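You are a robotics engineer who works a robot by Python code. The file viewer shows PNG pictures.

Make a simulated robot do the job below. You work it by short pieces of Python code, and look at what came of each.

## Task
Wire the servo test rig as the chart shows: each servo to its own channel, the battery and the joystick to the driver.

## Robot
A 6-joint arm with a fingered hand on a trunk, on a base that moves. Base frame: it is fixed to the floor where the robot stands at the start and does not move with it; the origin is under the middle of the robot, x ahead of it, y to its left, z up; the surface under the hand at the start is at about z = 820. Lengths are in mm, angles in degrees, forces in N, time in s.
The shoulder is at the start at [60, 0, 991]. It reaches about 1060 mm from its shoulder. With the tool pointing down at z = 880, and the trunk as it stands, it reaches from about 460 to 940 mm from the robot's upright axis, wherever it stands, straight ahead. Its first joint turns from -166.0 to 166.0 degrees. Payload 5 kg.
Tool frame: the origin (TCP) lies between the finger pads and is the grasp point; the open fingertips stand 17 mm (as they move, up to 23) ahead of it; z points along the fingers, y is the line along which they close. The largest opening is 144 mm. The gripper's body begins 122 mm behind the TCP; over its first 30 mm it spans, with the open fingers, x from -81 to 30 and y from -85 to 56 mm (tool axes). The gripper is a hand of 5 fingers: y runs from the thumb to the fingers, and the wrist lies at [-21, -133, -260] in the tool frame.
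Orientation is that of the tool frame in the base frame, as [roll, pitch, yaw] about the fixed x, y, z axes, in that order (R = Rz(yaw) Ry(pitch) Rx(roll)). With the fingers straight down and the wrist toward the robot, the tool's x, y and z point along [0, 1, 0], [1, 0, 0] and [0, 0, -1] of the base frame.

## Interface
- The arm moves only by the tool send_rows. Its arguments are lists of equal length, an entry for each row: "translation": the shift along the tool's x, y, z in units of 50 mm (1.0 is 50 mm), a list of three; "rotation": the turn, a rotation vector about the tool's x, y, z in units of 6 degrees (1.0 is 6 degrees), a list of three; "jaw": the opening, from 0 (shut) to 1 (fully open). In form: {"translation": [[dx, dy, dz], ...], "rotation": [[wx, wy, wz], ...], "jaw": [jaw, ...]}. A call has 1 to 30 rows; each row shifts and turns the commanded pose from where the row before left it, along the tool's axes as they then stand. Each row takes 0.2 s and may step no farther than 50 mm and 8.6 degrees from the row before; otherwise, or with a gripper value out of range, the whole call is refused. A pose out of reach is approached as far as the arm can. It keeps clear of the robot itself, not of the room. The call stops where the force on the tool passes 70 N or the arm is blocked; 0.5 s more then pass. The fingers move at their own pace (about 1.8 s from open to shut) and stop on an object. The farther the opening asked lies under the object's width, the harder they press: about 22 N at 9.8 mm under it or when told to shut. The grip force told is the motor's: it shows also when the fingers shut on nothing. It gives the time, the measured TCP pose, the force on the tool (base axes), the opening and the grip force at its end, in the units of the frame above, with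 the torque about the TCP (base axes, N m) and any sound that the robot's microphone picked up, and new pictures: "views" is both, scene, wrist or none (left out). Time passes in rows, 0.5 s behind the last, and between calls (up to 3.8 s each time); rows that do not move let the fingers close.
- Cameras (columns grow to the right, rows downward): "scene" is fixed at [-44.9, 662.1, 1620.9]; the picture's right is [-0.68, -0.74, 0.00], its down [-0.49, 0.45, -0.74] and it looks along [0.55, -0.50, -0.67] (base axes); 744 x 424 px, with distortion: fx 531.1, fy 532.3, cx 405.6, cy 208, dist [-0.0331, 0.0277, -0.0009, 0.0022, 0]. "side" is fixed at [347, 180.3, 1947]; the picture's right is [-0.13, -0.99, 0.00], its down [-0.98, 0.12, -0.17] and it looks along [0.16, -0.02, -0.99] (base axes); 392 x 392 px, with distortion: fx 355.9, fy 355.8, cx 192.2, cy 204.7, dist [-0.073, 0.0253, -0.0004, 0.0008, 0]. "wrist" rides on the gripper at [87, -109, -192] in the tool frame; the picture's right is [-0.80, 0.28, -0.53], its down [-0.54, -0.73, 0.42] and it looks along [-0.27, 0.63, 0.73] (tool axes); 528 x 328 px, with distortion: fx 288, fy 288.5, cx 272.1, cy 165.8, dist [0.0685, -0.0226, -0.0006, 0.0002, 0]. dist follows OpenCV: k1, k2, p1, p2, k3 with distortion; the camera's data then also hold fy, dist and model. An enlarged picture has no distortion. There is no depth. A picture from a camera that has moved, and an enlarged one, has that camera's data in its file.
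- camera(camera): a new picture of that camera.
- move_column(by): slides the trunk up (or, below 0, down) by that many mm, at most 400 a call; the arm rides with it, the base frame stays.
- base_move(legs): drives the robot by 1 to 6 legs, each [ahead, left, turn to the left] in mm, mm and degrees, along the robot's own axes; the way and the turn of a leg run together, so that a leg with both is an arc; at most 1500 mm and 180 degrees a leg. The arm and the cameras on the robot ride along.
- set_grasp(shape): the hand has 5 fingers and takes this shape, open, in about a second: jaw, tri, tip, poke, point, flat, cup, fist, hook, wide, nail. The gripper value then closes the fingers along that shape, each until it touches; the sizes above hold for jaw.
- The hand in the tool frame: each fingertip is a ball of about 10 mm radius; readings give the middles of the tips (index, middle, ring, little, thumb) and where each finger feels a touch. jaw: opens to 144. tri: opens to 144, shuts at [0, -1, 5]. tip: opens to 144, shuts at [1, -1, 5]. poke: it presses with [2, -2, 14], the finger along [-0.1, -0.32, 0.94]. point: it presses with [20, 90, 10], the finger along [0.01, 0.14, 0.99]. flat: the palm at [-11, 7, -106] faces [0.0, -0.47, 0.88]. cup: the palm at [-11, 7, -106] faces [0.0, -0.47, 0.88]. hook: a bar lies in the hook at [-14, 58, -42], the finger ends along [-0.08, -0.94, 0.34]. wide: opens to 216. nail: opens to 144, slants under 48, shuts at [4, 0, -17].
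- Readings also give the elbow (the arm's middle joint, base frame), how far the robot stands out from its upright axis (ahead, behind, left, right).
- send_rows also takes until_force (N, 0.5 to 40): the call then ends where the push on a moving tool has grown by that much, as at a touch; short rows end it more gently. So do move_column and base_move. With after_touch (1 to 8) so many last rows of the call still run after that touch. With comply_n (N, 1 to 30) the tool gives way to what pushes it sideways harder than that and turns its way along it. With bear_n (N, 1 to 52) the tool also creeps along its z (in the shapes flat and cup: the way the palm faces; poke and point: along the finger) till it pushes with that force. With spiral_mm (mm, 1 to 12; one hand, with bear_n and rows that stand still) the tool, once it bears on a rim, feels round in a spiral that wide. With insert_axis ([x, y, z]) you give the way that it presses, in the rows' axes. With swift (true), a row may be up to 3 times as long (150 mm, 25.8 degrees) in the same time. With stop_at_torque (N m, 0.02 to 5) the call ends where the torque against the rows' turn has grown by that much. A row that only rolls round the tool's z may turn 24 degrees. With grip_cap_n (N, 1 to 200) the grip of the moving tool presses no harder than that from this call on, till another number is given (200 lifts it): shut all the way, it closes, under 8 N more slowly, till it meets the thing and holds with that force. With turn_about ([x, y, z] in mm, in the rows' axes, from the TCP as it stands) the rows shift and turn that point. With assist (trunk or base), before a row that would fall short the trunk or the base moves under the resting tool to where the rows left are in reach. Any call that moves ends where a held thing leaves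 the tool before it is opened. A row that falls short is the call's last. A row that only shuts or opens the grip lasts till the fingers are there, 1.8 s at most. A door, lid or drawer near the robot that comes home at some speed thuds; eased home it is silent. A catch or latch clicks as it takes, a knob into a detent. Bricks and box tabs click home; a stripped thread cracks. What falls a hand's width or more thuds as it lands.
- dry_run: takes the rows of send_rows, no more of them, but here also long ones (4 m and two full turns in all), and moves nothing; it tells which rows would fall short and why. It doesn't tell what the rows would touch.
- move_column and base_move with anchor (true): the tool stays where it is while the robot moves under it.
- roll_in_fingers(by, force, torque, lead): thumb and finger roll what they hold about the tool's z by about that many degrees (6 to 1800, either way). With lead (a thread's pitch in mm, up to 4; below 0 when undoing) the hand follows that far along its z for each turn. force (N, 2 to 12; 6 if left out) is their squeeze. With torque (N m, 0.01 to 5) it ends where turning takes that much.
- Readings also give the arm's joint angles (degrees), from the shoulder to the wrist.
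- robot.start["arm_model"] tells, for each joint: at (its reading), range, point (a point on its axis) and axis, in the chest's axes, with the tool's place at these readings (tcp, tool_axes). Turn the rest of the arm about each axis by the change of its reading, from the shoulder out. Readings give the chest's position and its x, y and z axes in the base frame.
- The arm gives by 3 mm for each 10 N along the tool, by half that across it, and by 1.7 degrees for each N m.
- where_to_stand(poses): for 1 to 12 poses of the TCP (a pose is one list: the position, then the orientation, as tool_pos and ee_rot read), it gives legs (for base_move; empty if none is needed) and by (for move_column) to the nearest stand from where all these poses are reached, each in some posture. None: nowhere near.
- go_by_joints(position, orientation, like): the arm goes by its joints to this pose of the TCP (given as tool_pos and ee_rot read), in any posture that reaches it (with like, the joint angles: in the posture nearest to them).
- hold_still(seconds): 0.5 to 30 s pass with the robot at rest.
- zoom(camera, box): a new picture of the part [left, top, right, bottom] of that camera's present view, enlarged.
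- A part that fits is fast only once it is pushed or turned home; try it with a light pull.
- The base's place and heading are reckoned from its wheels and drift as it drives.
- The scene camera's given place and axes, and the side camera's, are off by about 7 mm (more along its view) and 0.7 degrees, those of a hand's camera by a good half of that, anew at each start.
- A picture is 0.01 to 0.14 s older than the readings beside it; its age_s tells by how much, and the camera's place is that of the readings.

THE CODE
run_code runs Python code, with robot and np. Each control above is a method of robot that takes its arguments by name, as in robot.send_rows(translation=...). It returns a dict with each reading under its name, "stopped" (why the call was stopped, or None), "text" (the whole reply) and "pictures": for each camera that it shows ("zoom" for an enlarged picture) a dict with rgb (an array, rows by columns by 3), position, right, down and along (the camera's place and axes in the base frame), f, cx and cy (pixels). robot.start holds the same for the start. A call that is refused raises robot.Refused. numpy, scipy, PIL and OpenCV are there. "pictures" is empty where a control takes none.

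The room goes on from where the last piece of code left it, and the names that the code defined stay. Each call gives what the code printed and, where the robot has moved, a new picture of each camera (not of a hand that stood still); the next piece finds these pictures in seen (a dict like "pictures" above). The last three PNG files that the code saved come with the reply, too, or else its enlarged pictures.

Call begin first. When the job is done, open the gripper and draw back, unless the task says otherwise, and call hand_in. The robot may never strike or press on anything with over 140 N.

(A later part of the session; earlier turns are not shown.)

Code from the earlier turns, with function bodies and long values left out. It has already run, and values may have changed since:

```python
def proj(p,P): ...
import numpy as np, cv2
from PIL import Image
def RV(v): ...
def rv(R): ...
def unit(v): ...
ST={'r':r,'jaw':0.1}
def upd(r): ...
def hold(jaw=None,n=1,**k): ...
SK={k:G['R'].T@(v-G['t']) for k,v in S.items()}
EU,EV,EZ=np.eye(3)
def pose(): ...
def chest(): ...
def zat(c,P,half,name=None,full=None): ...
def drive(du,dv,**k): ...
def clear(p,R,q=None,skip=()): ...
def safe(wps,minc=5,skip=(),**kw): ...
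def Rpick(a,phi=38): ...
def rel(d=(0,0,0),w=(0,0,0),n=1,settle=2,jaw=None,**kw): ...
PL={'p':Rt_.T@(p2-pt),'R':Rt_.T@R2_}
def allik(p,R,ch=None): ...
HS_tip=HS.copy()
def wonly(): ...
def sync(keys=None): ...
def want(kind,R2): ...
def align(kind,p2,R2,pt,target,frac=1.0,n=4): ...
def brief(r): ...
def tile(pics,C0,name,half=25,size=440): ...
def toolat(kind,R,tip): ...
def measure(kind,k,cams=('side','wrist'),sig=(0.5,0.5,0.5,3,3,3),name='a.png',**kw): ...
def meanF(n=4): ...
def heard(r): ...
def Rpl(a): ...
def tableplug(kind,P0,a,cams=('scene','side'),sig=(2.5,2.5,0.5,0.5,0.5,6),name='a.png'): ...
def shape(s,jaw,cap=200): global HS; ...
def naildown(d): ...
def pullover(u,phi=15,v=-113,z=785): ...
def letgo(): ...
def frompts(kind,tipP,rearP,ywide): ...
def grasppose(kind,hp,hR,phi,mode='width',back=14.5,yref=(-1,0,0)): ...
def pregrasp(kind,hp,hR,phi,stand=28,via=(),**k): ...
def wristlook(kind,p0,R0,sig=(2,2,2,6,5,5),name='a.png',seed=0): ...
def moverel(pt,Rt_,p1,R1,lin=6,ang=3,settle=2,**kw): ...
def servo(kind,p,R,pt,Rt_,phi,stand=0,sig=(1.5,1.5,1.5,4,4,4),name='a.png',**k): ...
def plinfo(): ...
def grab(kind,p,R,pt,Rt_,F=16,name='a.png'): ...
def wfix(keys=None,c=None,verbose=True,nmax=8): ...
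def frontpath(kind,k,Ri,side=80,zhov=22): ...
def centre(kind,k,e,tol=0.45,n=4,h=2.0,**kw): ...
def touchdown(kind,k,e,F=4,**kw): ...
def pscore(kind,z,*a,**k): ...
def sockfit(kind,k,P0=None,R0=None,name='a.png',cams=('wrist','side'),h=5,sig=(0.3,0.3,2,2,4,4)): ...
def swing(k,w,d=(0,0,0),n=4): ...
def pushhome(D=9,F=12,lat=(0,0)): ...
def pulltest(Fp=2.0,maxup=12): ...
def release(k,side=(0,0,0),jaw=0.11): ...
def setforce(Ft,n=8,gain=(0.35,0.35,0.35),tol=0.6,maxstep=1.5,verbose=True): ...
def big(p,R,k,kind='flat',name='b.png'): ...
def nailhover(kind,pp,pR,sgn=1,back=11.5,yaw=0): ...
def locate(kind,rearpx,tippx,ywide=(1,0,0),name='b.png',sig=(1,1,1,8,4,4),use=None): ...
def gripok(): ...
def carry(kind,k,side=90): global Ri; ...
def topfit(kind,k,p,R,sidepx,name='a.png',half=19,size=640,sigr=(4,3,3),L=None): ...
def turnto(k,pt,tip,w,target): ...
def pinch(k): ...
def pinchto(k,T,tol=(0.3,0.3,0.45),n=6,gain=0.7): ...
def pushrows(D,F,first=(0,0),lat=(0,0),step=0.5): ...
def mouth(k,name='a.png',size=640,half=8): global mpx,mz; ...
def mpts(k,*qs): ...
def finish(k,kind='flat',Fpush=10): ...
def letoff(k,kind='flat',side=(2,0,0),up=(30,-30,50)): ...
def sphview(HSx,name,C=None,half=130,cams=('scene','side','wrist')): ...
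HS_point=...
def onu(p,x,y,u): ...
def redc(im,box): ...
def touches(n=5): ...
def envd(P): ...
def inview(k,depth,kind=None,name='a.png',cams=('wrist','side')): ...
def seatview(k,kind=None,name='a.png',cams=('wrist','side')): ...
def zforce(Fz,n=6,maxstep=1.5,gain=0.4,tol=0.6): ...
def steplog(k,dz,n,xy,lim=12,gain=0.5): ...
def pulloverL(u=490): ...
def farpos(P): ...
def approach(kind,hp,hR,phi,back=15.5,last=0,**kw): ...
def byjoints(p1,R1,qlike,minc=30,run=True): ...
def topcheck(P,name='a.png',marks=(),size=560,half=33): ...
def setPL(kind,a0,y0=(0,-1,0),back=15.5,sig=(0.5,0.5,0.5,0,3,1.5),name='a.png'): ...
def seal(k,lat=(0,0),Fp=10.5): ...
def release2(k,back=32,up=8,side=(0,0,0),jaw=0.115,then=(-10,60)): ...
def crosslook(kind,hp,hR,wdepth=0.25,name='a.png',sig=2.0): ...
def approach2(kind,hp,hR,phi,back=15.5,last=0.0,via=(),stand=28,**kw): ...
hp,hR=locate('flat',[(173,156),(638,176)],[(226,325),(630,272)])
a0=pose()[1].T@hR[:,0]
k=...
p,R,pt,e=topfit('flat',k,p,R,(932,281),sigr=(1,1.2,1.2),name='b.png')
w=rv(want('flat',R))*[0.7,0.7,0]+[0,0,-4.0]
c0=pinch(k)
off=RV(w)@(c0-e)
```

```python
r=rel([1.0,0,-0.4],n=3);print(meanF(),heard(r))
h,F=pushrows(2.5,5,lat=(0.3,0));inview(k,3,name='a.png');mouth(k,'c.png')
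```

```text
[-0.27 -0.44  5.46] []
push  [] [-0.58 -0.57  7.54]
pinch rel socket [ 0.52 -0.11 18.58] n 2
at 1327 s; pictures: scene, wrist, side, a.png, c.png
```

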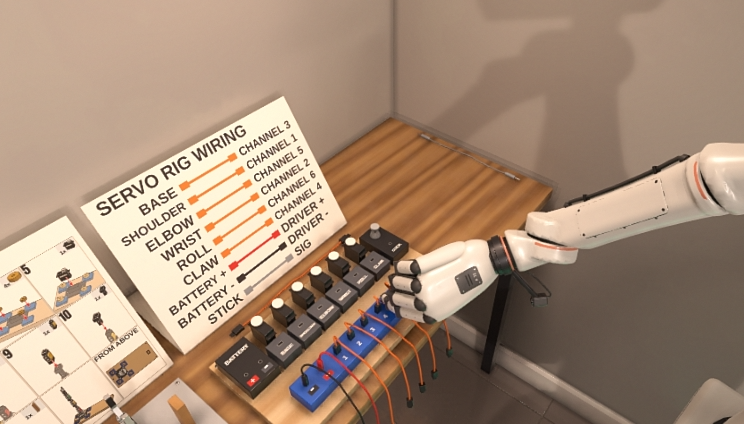

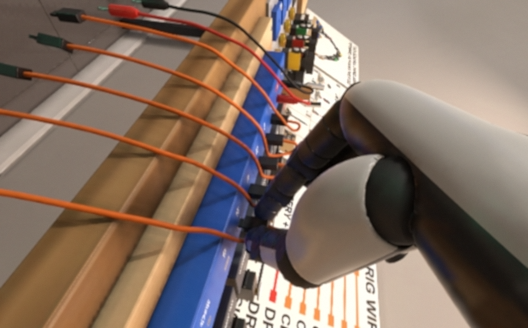

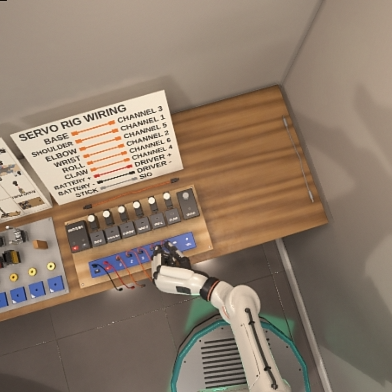

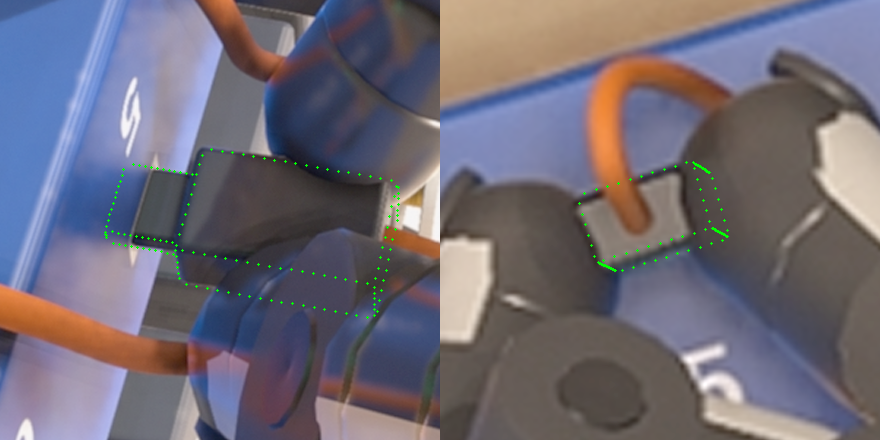

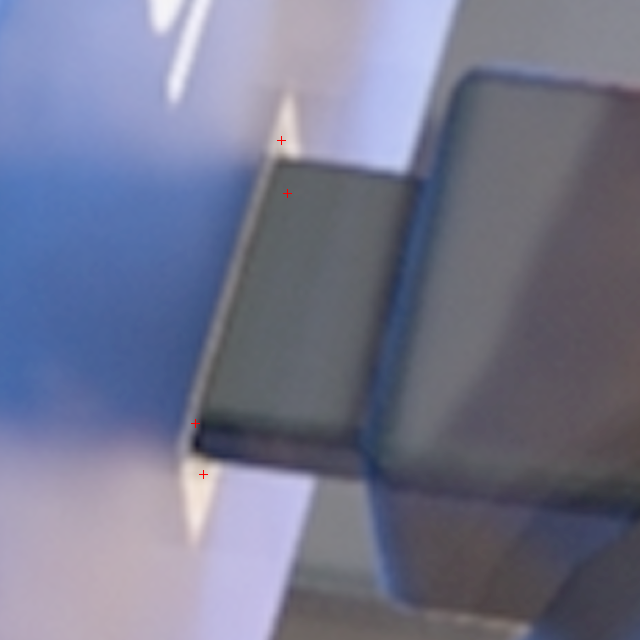

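```python
h,F=pushrows(6,6,lat=(0.4,0.3))
if not h: h,F=pushrows(2,4)
inview(k,7.8,name='c.png')
if h:
    F=seal(k,np.clip(F[:2]*0.3,-1,1))
    if F[2]<-2.2:
        r=release(k,side=(2,0,0))
        if not r['stopped']: r=safe([(pose()[0]+[30,-30,50],pose()[1])])
        seatview(k,cams=('scene','side','wrist'),name='a.png')
```

```text
push  ['heard: snap'] [-0.45 -1.04 10.15]
pinch rel socket [ 1.32 -1.09 13.46] n 2
zforce 10.5 [[-0.3, -0.4, 10.2]] []
zforce 0 [[-0.4, -1.1, 10.3], [-0.9, -0.9, 9.3], [-0.4, -0.4, 5.6], [-0.1, -1.1, 3.5], [-0.8, -1.2, -1.3], [0.5, -0.4, 1.3]] []
zforce -3.0 [[1.1, -1.1, 0.4], [0.0, -0.7, -2.5]] []
zforce 7 [[-0.1, -0.7, -2.8], [-0.2, -0.9, 2.2], [-0.4, -1.1, 5.1], [-0.1, -0.8, 5.9]] []
z 897.0 p [220.41 -22.98] F [-0.31 -0.05  0.  ] w 16.3 g 0.2 touch None | None | []
z 953.3 p [222.59 -40.08] F [-0.38 -1.05  0.6 ] w 16.3 g 0.1 touch None | None | []
check: worst (84.7, 'plug5', 'h0', [233.0, -50.0, 970.0]) maxjstep 4.1 ikerr 0.0 qend [  2.  -8.   0. 132. -76. -59.  15.] min|J6| 56.0
t 1351.8 p [ 251.83  -69.88 1003.18] x [-0.07 -0.55 -0.83] z [-0.07  0.84 -0.54] F [ 0.1  -0.62  0.  ] w 16.3 g 0.0 q [1.6, -8.1, 0.0, 131.8, -76.2, -58.8, 15.4]
at 1352 s; pictures: scene, wrist, side, c.png, b.png, a.png
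```

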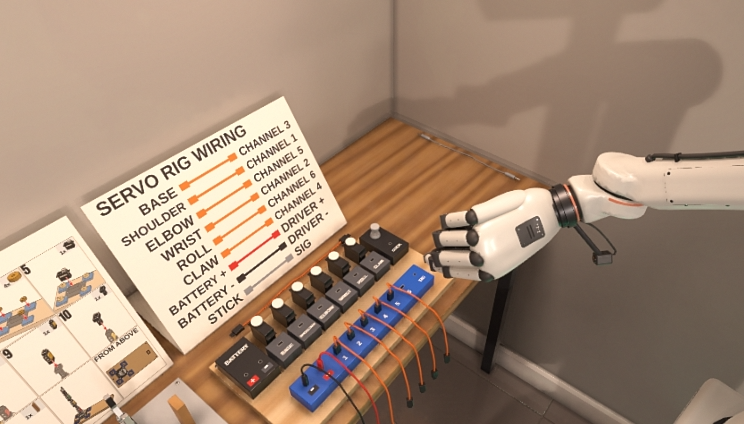

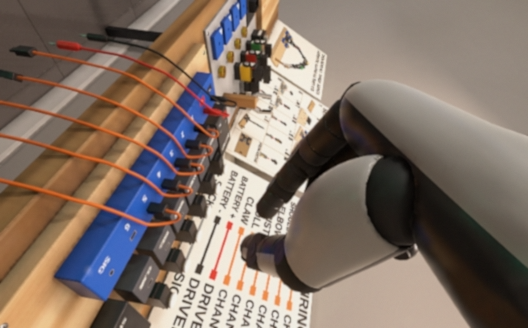

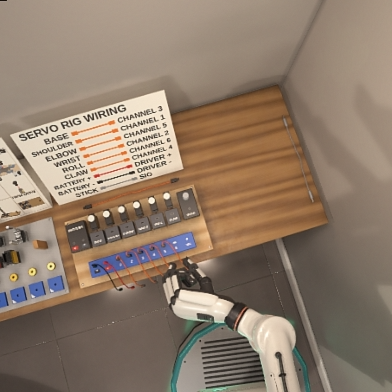

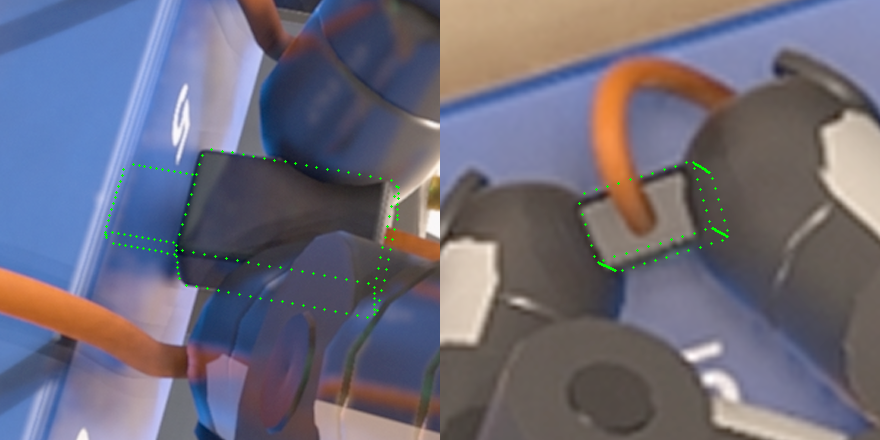

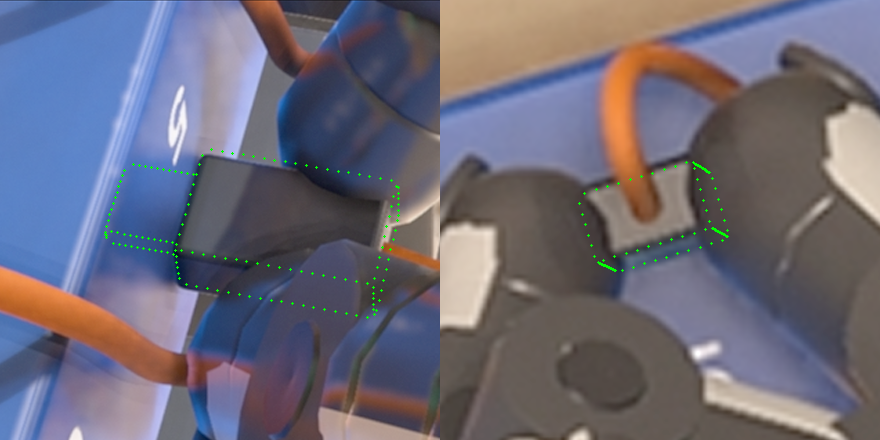

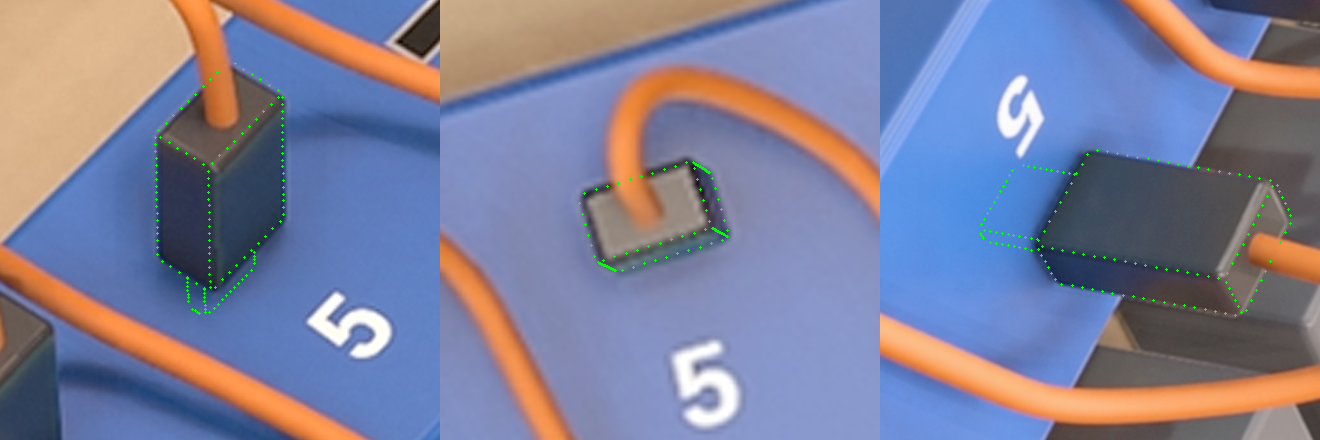

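```python
TIP=np.array([19.1,89.5,-0.4])
HS_point=np.vstack([HS_point,[[27,18,-45,14],[25,32,-40,12]]])
HS=HS_point;cp,cR=chest()
tp=np.array([302,197,836.3]);res=[]
for yaw in range(-100,21,10):
    for tx in (-30,-20,-10,0,10):
        for ty in (-20,-10,0,10,20):
            R=RV([0,0,yaw])@Rpick([0,-1,0],0)@RV([tx,0,0])@RV([0,ty,0]);P=tp-R@TIP
            S=HS[[i for i in range(len(HS)) if i not in(7,)]];D=envd(P+S[:,:3]@R.T)
            c=min((round(float((d-S[:,3]).min()),1),k_) for k_,d in D.items() if k_!='table')
            res.append((c,yaw,tx,ty))
res.sort(reverse=True)
for c,yaw,tx,ty in res[:8]:
    R=RV([0,0,yaw])@Rpick([0,-1,0],0)@RV([tx,0,0])@RV([0,ty,0]);print(c,yaw,tx,ty,allik(tp-R@TIP,R),clear(tp-R@TIP,R)[:4])
print([r_ for r_ in res if r_[2]==0 and r_[3]==0][:5])
```

```text
(20.1, 'chart') -30 10 20 [] [(6.3, 'table', 'h7'), (20.1, 'chart', 'h16'), (20.2, 'blocks', 'h38'), (22.0, 'board', 'h7')]
(16.8, 'blocks') 0 10 -20 [] [(6.3, 'table', 'h7'), (16.8, 'blocks', 'h11'), (18.0, 'chart', 'h20'), (21.8, 'board', 'h6')]
(16.8, 'blocks') -30 10 10 [] [(6.3, 'table', 'h7'), (16.8, 'blocks', 'h38'), (21.7, 'chart', 'h16'), (22.0, 'board', 'h7')]
(15.8, 'chart') -10 10 -10 [] [(6.3, 'table', 'h7'), (15.8, 'chart', 'h20'), (17.0, 'blocks', 'h38'), (22.0, 'board', 'h7')]
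(15.3, 'chart') -20 10 0 [] [(6.3, 'table', 'h7'), (15.3, 'chart', 'h16'), (17.3, 'blocks', 'h38'), (22.0, 'board', 'h7')]
(15.0, 'blocks') -40 10 20 [] [(6.3, 'table', 'h7'), (15.0, 'blocks', 'h38'), (20.7, 'knob', 'h37'), (22.0, 'board', 'h7')]
(14.5, 'chart') -20 0 10 [] [(6.3, 'table', 'h7'), (14.5, 'chart', 'h16'), (15.6, 'blocks', 'h38'), (22.0, 'board', 'h7')]
(13.7, 'blocks') 0 0 -20 [] [(6.3, 'table', 'h7'), (13.7, 'blocks', 'h11'), (18.8, 'chart', 'h16'), (21.4, 'board', 'h6')]
[((9.6, 'blocks'), -20, 0, 0), ((7.4, 'chart'), -10, 0, 0), ((3.2, 'blocks'), -30, 0, 0), ((1.4, 'blocks'), -40, 0, 0), ((-4.9, 'chart'), 0, 0, 0)]
at 1352 s; pictures: none, as the robot has not moved
```

```python
ch=(cp+[0,215,0],cR);res=[]
def Rpt(yaw,tx,ty): return RV([0,0,yaw])@Rpick([0,-1,0],0)@RV([tx,0,0])@RV([0,ty,0])
for yaw in range(-70,21,10):
    for tx in (10,15,20,30,40):
        for ty in (-20,-10,0,10,20,30):
            R=Rpt(yaw,tx,ty);P=tp-R@TIP
            S=HS[[i for i in range(len(HS)) if i not in(6,7)]];D=envd(P+S[:,:3]@R.T)
            c=min((round(float((d-S[:,3]).min()),1),k_) for k_,d in D.items() if k_!='table')
            res.append((c,yaw,tx,ty))
res.sort(reverse=True)
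for c,yaw,tx,ty in res[:8]:
    R=Rpt(yaw,tx,ty);print(c,yaw,tx,ty,'finger',(R@unit([0.06,0.36,0.93])).round(2),allik(tp-R@TIP,R,ch)[-1:],clear(tp-R@TIP,R)[1:4])
```

```text
(26.5, 'chart') -70 40 10 finger [-0.1  -0.36 -0.93] [array([  -5.,   32.,    0.,   77., -146.,  -91., -173.])] [(22.0, 'board', 'h7'), (22.4, 'chart', 'h7'), (27.8, 'servos', 'h11')]
(26.4, 'chart') -50 30 20 finger [-0.21 -0.33 -0.92] [array([   1.,   35.,    0.,   76., -136.,  -92.,  163.])] [(22.0, 'board', 'h7'), (22.4, 'chart', 'h7'), (28.8, 'servos', 'h7')]
(25.8, 'knob') -50 30 10 finger [-0.08 -0.25 -0.97] [array([  -2.,   30.,    0.,   81., -145.,  -83.,  158.])] [(22.0, 'board', 'h7'), (22.4, 'chart', 'h7'), (25.8, 'knob', 'h37')]
(25.2, 'knob') -60 30 20 finger [-0.27 -0.29 -0.92] [array([   1.,   31.,    0.,   82., -137.,  -85.,  169.])] [(22.0, 'board', 'h7'), (22.4, 'chart', 'h7'), (25.2, 'knob', 'h37')]
(25.2, 'chart') -70 40 20 finger [-0.26 -0.38 -0.89] [array([  -1.,   34.,    0.,   76., -138.,  -95., -171.])] [(22.0, 'board', 'h7'), (22.4, 'chart', 'h7'), (28.6, 'blocks', 'h13')]
(24.9, 'blocks') -40 20 20 finger [-0.28 -0.26 -0.93] [array([   4.,   36.,    0.,   77., -129.,  -89.,  145.])] [(22.0, 'board', 'h7'), (22.4, 'chart', 'h7'), (24.9, 'blocks', 'h38')]
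(24.3, 'knob') -40 30 0 finger [ 0.08 -0.14 -0.99] [array([  -6.,   27.,    0.,   84., -152.,  -76.,  145.])] [(22.0, 'board', 'h7'), (22.4, 'chart', 'h7'), (24.3, 'knob', 'h37')]
(23.8, 'chart') -40 20 30 finger [-0.39 -0.35 -0.85] [array([   6.,   42.,    0.,   70., -121., -101.,  153.])] [(22.0, 'board', 'h7'), (22.4, 'chart', 'h7'), (26.4, 'blocks', 'h38')]
at 1352 s; pictures: none, as the robot has not moved
```

```python
Rq=Rpt(-40,25,12);print(allik(tp-Rq@TIP,Rq,ch)[-1:],clear(tp-Rq@TIP,Rq)[:5])
HS=HS_tip
Pq=np.array([400,-20,1000.])-Rq@TIP
r=safe([([330,-60,1060],RV(rv(Rq@pose()[1].T)*0.5)@pose()[1]),(Pq,Rq)])
if r and not r['stopped']:
    r=upd(robot.set_grasp(shape='point'));HS=HS_point;r=hold(n=2);print(r['fingertips'][0])
    sync();r=drive(0,215);print(sync(),chest()[0])
    r=safe([(tp+[25,0,90]-Rq@TIP,Rq),(tp+[0,0,14]-Rq@TIP,Rq)],lin=12)
    print(sync())
    zat('scene',tp+[0,0,30],70,'a.png');zat('side',tp,70,'b.png');zat('wrist',tp,70,'c.png')
```

```text
[array([  -0.,   32.,    0.,   79., -139.,  -84.,  146.])] [(6.3, 'table', 'h7'), (22.0, 'board', 'h7'), (22.4, 'chart', 'h7'), (25.3, 'knob', 'h37'), (27.8, 'blocks', 'h38')]
check: worst (130.7, 'plug5', 'h0', [262.0, -69.0, 1010.0]) maxjstep 12.0 ikerr 0.0 qend [   9.   34.    0.   53. -124. -119.  160.] min|J6| 53.0
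t 1356.3 p [ 478.19  -57.36 1033.48] x [-0.69 -0.7   0.19] z [ 0.18 -0.43 -0.88] F [-0.48 -0.43 -0.9 ] w 16.3 g 0.0 q [8.7, 34.6, 0.0, 52.5, -123.7, -120.2, 160.4] 
[19.6, 89.2, -0.6]
wfix [] of 0 [0. 0. 0. 0. 0. 0.]
true [ 477.02  -58.46 1032.12] minus reading [-0.9  -0.74 -1.56] [-0.13 -0.08  0.05]
drive None [-33.0, 81.7, 0.1] [ 328.8  -467.39  988.08]
wfix [] of 0 [0. 0. 0. 0. 0. 0.]
true [ 476.76  149.56 1032.63] minus reading [ 1.51  0.03 -2.85] [-0.19 -0.03  0.07]
0 [ 328.8  -467.39  988.08]
check: worst (20.3, 'table', 'h7', [378.0, 158.0, 884.0]) maxjstep 5.0 ikerr 0.0 qend [  -0.   32.    0.   77. -138.  -87.  147.] min|J6| 87.0
t 1368.8 p [377.12 158.73 883.68] x [-0.69 -0.7   0.19] z [ 0.19 -0.43 -0.88] F [ 0.46 -0.28  0.  ] w 0.1 g 0.1 q [-0.2, 32.8, 0.0, 76.3, -138.0, -87.7, 147.6] 
wfix [] of 0 [0. 0. 0. 0. 0. 0.]
true [377.59 158.73 881.17] minus reading [ 0.47 -0.   -2.51] [-0.12  0.   -0.09]
0
at 1369 s; pictures: scene, wrist, side, a.png, b.png, c.png
```

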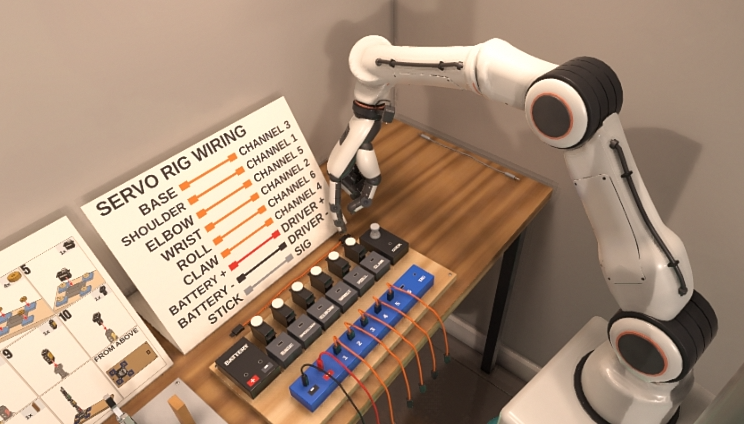

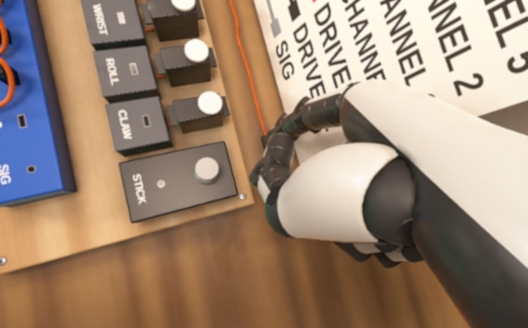

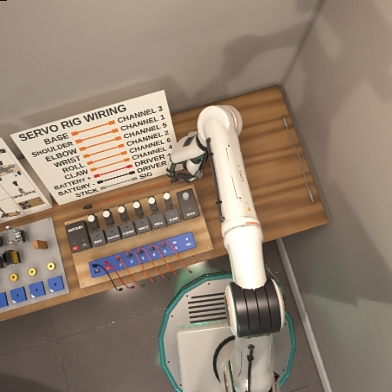

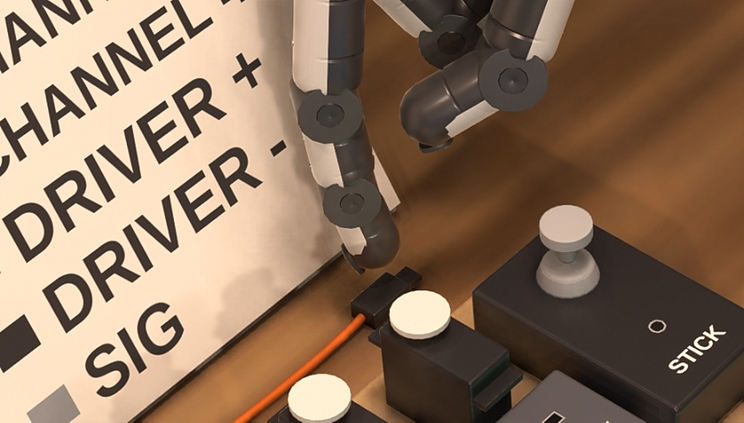

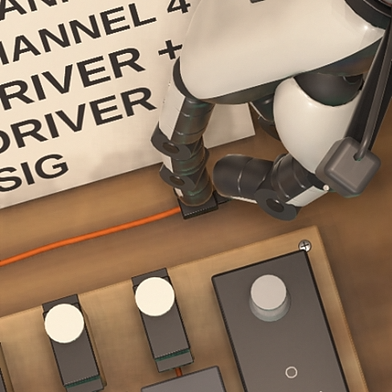

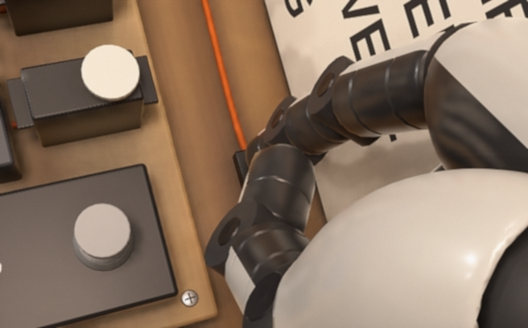

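```python
def tipview(name='a.png',marks=(),half=30):
    p,R=pose();C=p+R@np.array(ST['r']['fingertips'][0]);pics=[zat(c,C,35) for c in('scene','side')]
    px=tile(pics,C-[0,0,8],name,half=half,size=560);im=np.array(Image.open(name))
    for i,z in enumerate(pics):
        C1=C-[0,0,8];sc_=z['f']/((C1-z['position'])@z['along']);kk=560/(2*half*sc_)
        f=lambda P:tuple(((proj(z,np.array(P,float))[0]-proj(z,C1)[0])*kk+[280+560*i,280]).astype(int).tolist())
        cv2.circle(im,f(C),int(10*sc_*kk),(0,255,0),1)
        for m in marks: cv2.drawMarker(im,f(m),(255,255,0),cv2.MARKER_CROSS,10,1)
    Image.fromarray(im).save(name);print('tip reading',C);return px
px=tipview(marks=[[302,197,826.3]])
```

```text
tip reading [301.17 196.69 850.02]
at 1369 s; pictures: a.png
```

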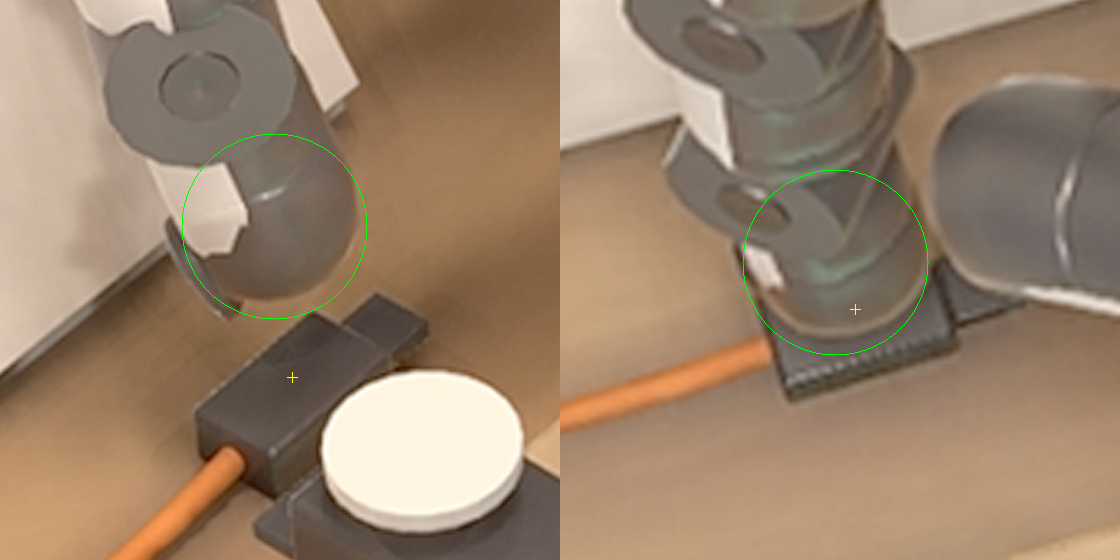

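```python
r=rel([1,-0.5,-9],n=3)
r=rel([0,0,-10],n=14,settle=0,until_force=2.5);brief(r)
r=rel([40,0,0],n=10,settle=0,bear_n=3);brief(r)
px=tipview();zat('scene',[300,197,830],110,'b.png')
```

```text
z 869.7 p [378.91 159.13] F [-0.44 -0.23  0.  ] w 0.1 g 0.0 touch None | stopped in row 10: the force on the tool changed by as much as was asked; the commanded pose now lies on the row's line, as far along as the tool got | []
z 863.9 p [420.86 155.89] F [0.12 0.08 0.1 ] w 136.3 g 0.2 touch None | None | []
tip reading [345.77 193.89 830.11]
at 1375 s; pictures: scene, wrist, side, a.png, b.png
```

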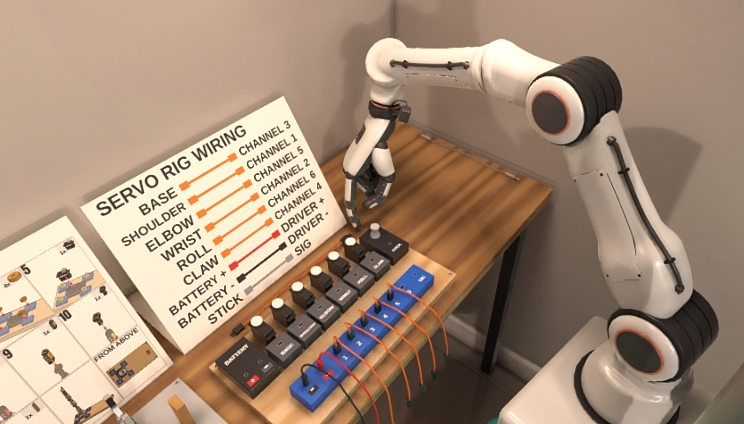

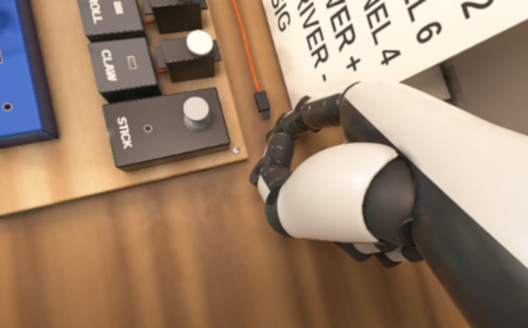

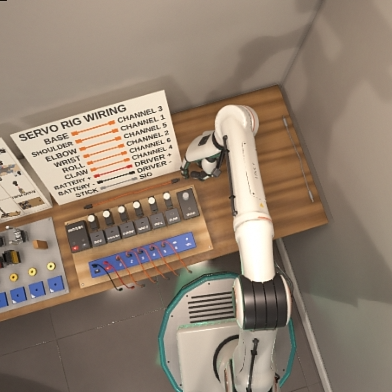

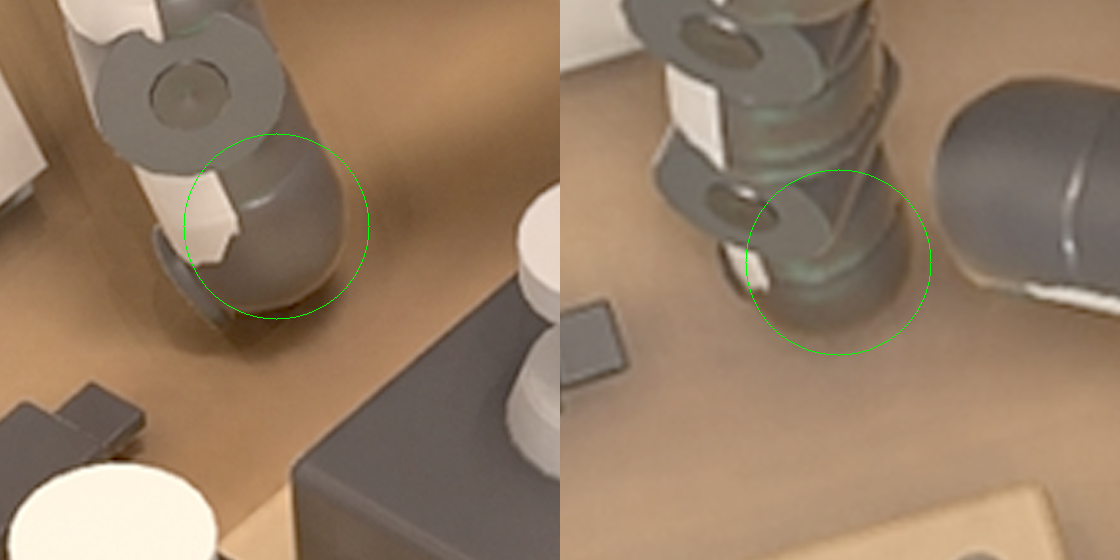

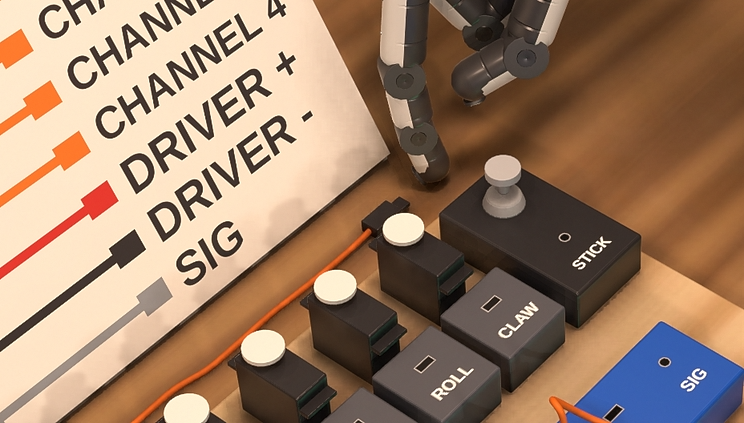

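```python
def tippos(): p,R=pose();return p+R@np.array(ST['r']['fingertips'][0])
rel([0,0,15],n=3)
rel(np.array([301,196.5,845])-tippos(),n=5)
r=rel([0,0,-14],n=20,settle=0,until_force=2.5);brief(r)
r=hold(n=6,bear_n=3);brief(r);print(tippos())
r=rel([15,0,0],n=10,settle=0,bear_n=3);brief(r)
px=tipview()
```

```text
z 869.6 p [376.59 159.83] F [-0.34  0.36  0.3 ] w 136.3 g 0.1 touch [[20.0, 96.8, 7.7], None, None, None, None] | stopped in row 17: the force on the tool changed by as much as was asked; the commanded pose now lies on the row's line, as far along as the tool got | []
z 868.2 p [378.22 158.03] F [1.15 0.82 4.6 ] w 0.0 g 0.0 touch [[21.0, 97.9, 8.3], None, None, None, None] | None | ['mean force: [0.38, -0.14, 2.49]']
[302.75 196.52 835.83]
z 868.9 p [391.63 158.2 ] F [-0.57  0.81  2.5 ] w 136.2 g 0.0 touch [[21.5, 96.0, 8.2], None, None, None, None] | None | []
tip reading [317.45 195.91 836.31]
at 1386 s; pictures: scene, wrist, side, a.png
```

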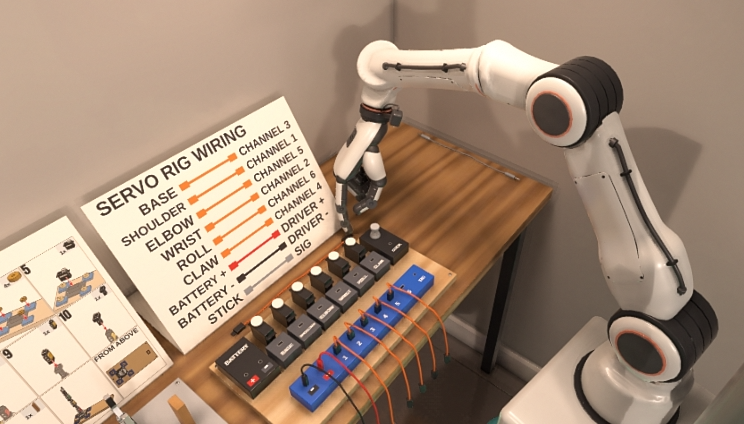

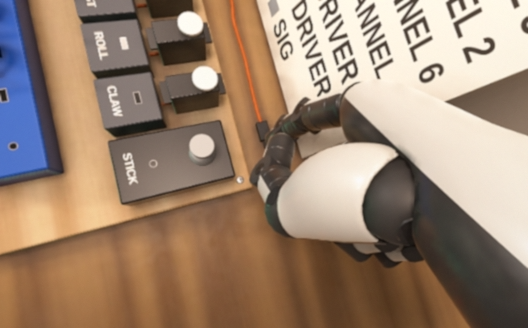

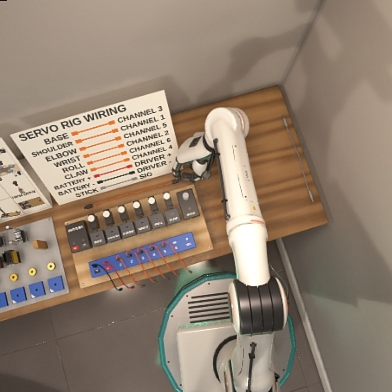

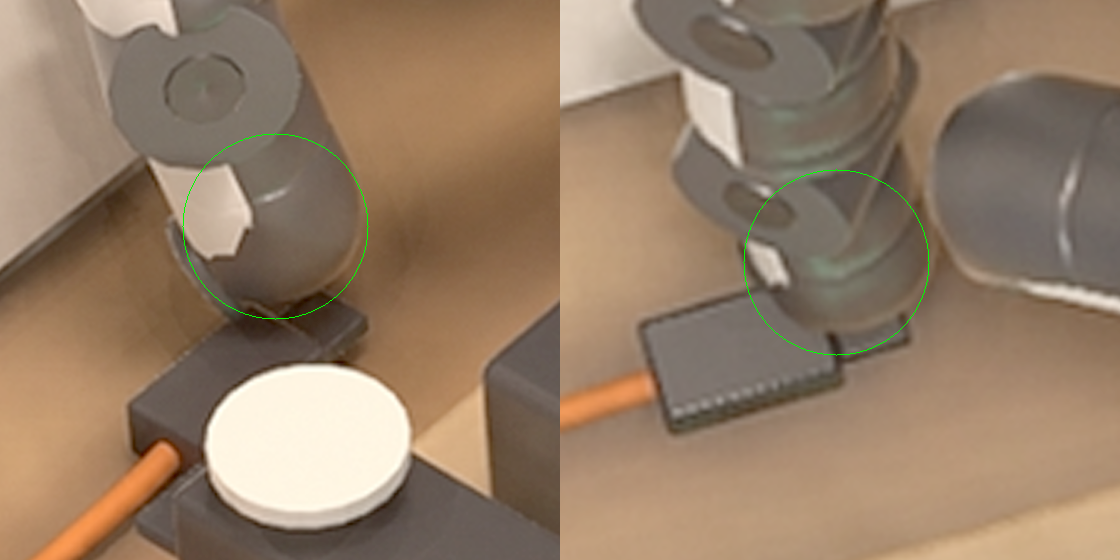

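```python
rel([0,0,18],n=3)
sp,sR=tableplug('flat',[316,197],[1,0.0],name='b.png');tp=sp-10*sR[:,0];tp[2]=836.3
res=[]
for yaw in range(-45,1,5):
    for tx in (-10,-5,0,5):
        for ty in (0,10,15,20,25,30):
            R=Rpt(yaw,tx,ty);P=tp-R@TIP;nd=np.array([1.4,7.7,8.5])@(R.T@-EZ)
            S=HS[[i for i in range(len(HS)) if i not in(6,7)]];D=envd(P+S[:,:3]@R.T)
            c=min((round(float((d-S[:,3]).min()),1),k_) for k_,d in D.items())
            if nd<7.7: res.append((c,yaw,tx,ty,round(nd,1)))
res.sort(reverse=True);print(res[:6])
c,yaw,tx,ty,nd=res[0];Rq=Rpt(yaw,tx,ty);print(allik(tp-Rq@TIP,Rq)[-1:],clear(tp-Rq@TIP,Rq)[:5])
```

```text
plug [315.48 192.13 822.03] d [-0.52 -4.87 -0.77] hand off [0. 0. 0.] score 0.27 axis [ 1.    0.01 -0.01] wide [-0.01  1.   -0.01]
[((18.5, 'chart'), -25, 5, 30, np.float64(7.3)), ((17.6, 'chart'), -20, 0, 20, np.float64(7.5)), ((17.6, 'blocks'), -20, -5, 20, np.float64(6.8)), ((17.3, 'blocks'), -30, 5, 30, np.float64(7.3)), ((17.0, 'blocks'), -25, 0, 25, np.float64(7.1)), ((15.9, 'chart'), -15, -10, 15, np.float64(6.4))]
[array([   9.,   52.,    0.,   59., -107., -113.,  139.])] [(6.3, 'table', 'h7'), (17.0, 'board', 'h7'), (18.5, 'chart', 'h12'), (21.4, 'blocks', 'h38'), (27.1, 'servos', 'h7')]
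at 1387 s; pictures: scene, wrist, side, b.png
```

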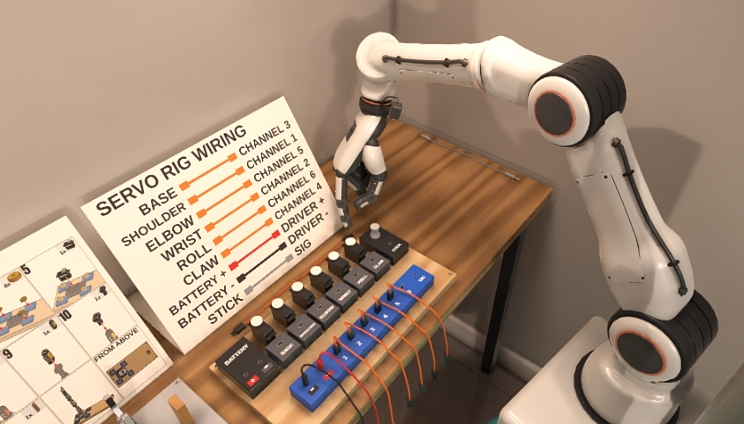

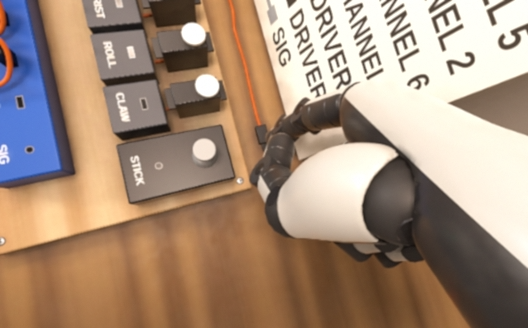

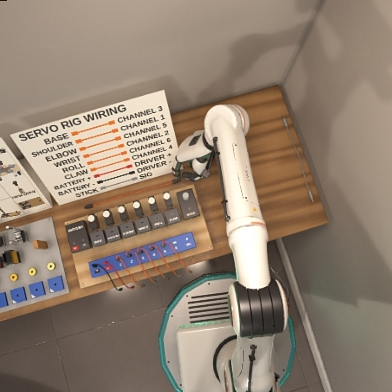

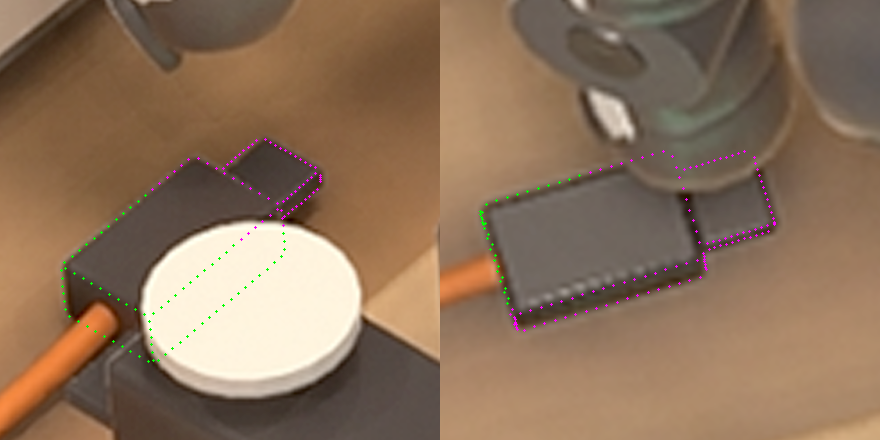

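```python
Rq=Rpt(-21,-3,21)
r=safe([(tp+[15,0,25]-Rq@TIP,Rq),(tp+[0,0,10]-Rq@TIP,Rq)],lin=8,ang=3)
px=tipview('b.png',marks=[[*tp[:2],826.3]])
```

```text
check: worst (16.3, 'table', 'h7', [395.0, 177.0, 834.0]) maxjstep 5.7 ikerr 0.0 qend [  11.   48.    0.   66. -106. -106.  121.] min|J6| 89.0
t 1390.2 p [395.13 177.69 834.58] x [-0.32 -0.88  0.36] z [-0.17 -0.32 -0.93] F [-0.31 -0.05  0.1 ] w 0.0 g 0.0 q [10.6, 48.5, 0.0, 65.2, -106.0, -106.7, 122.1] 
tip reading [306.86 193.16 845.79]
at 1390 s; pictures: scene, wrist, side, b.png
```

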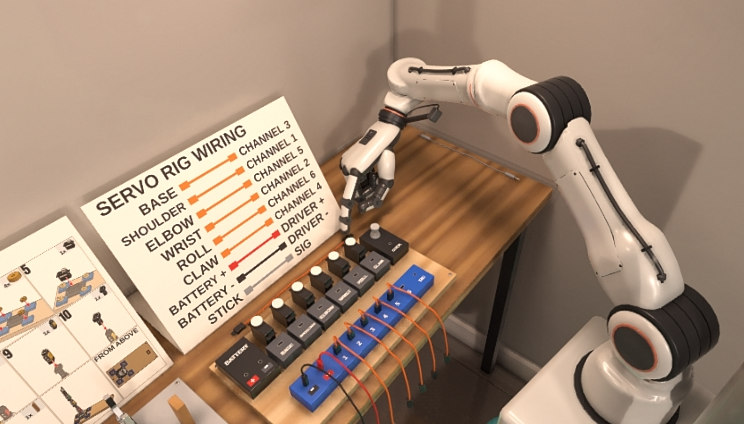

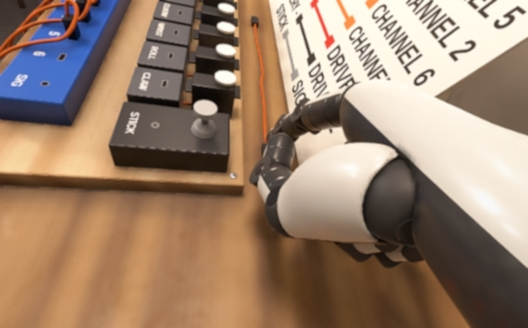

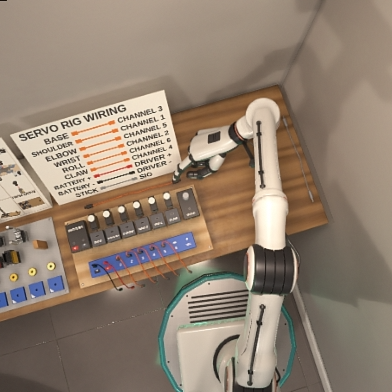

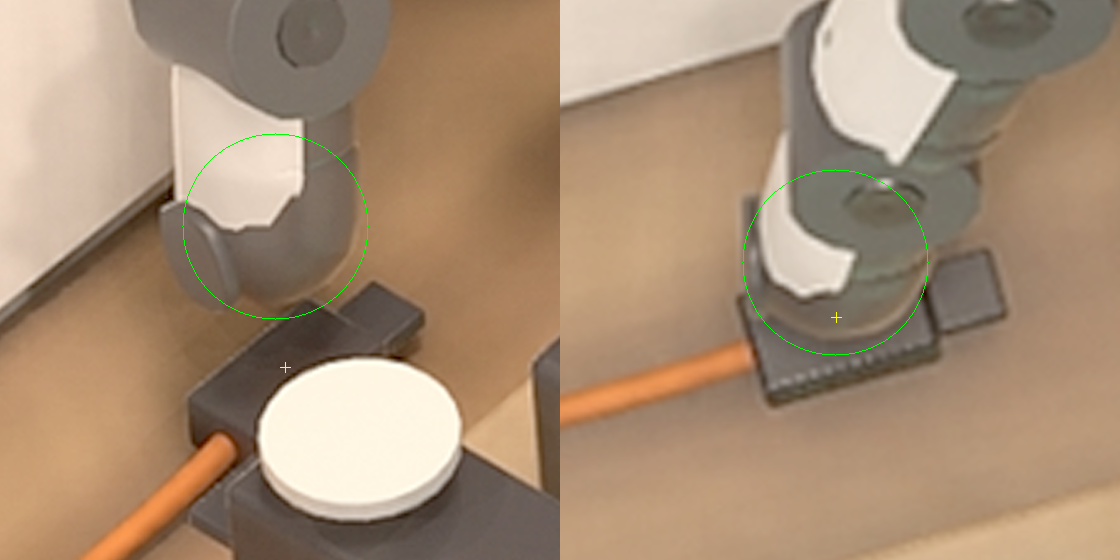

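```python
rel([-2,-1.8,-4],n=2)
r=rel([0,0,-12],n=18,settle=0,until_force=2.5);brief(r)
r=hold(n=6,bear_n=3);brief(r);print(tippos())
r=rel([12,0,0],n=10,settle=0,bear_n=3);brief(r)
px=tipview()
```

```text
z 822.4 p [392.78 175.75] F [-0.15  0.33  1.9 ] w 0.0 g 0.1 touch [[17.0, 88.8, 7.7], None, None, None, None] | stopped in row 16: the force on the tool changed by as much as was asked; the commanded pose now lies on the row's line, as far along as the tool got | []
z 821.5 p [392.76 176.26] F [-0.72 -0.08  2.8 ] w 0.0 g 0.0 touch [[15.9, 90.6, 8.6], None, None, None, None] | None | ['mean force: [-0.27, 0.1, 2.88]']
[304.49 191.96 833.77]
z 820.6 p [402.95 175.35] F [-2.07 -0.26  5.2 ] w 0.0 g 0.1 touch [[16.9, 92.4, 7.6], None, None, None, None] | None | []
tip reading [313.14 190.83 833.46]
at 1399 s; pictures: scene, wrist, side, a.png
```

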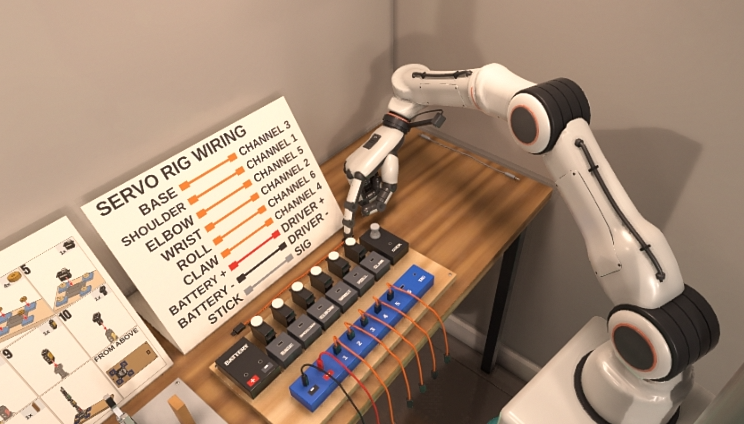

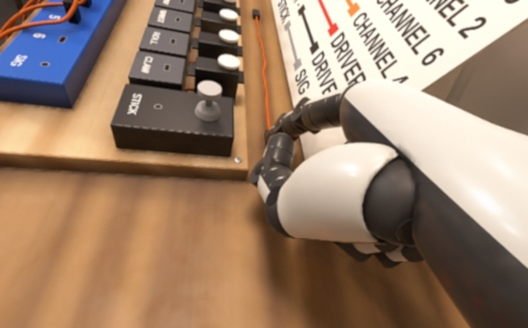

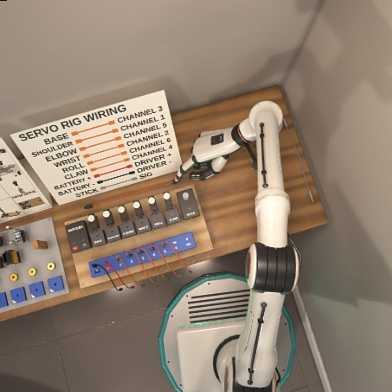

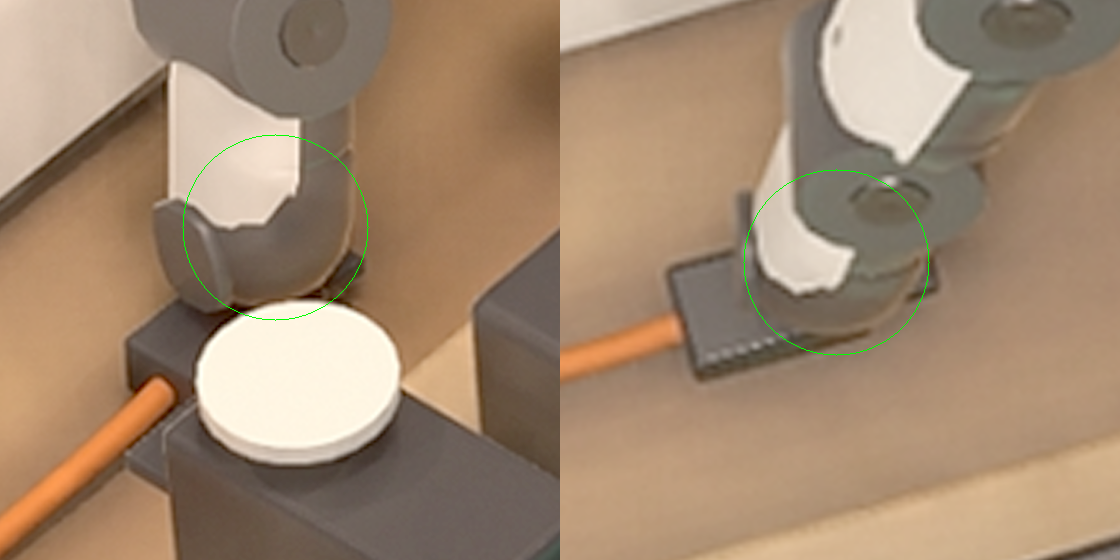

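```python
rel([0,0,14],n=3)
sp,sR=tableplug('flat',[317,192],[1,0.0],name='b.png');rear=sp-20*sR[:,0];print(rear)
tp=np.array([rear[0]-10,rear[1]-1.2,836.0])
for R_ in (Rq,Rpt(-25,5,25),Rpt(-30,10,20)): print(clear(tp-R_@TIP,R_)[:4])
Rq=max((Rq,Rpt(-25,5,25),Rpt(-30,10,20)),key=lambda R_:clear(tp-R_@TIP,R_)[1][0])
r=safe([(tp+[0,0,10]-Rq@TIP,Rq),(tp+[0,0,4]-Rq@TIP,Rq)],lin=8,ang=3)
px=tipview(marks=[[*rear[:2],826.3]])
```

```text
plug [315.29 193.21 822.38] d [-1.71  1.21 -0.42] hand off [0. 0. 0.] score 0.42 axis [ 0.99  0.1  -0.01] wide [-0.1  1.  -0. ]
[295.39 191.21 822.5 ]
[(1.0, 'chart', 'h16'), (6.0, 'table', 'h7'), (9.1, 'blocks', 'h37'), (15.0, 'board', 'h7')]
[(3.7, 'chart', 'h16'), (6.0, 'table', 'h7'), (14.6, 'blocks', 'h37'), (15.0, 'board', 'h7')]
[(6.0, 'table', 'h7'), (11.8, 'chart', 'h16'), (15.0, 'board', 'h7'), (15.3, 'blocks', 'h38')]
check: worst (10.0, 'table', 'h7', [372.0, 161.0, 849.0]) maxjstep 5.5 ikerr 0.0 qend [   6.   38.    0.   76. -120.  -92.  130.] min|J6| 92.0
t 1401.9 p [370.59 160.34 850.38] x [-0.52 -0.78  0.34] z [-0.04 -0.38 -0.93] F [-0.   -0.61  0.  ] w 0.0 g 0.1 q [5.8, 38.4, 0.0, 76.0, -120.0, -92.5, 130.1] 
tip reading [283.49 188.6  842.24]
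at 1402 s; pictures: scene, wrist, side, b.png, a.png
```

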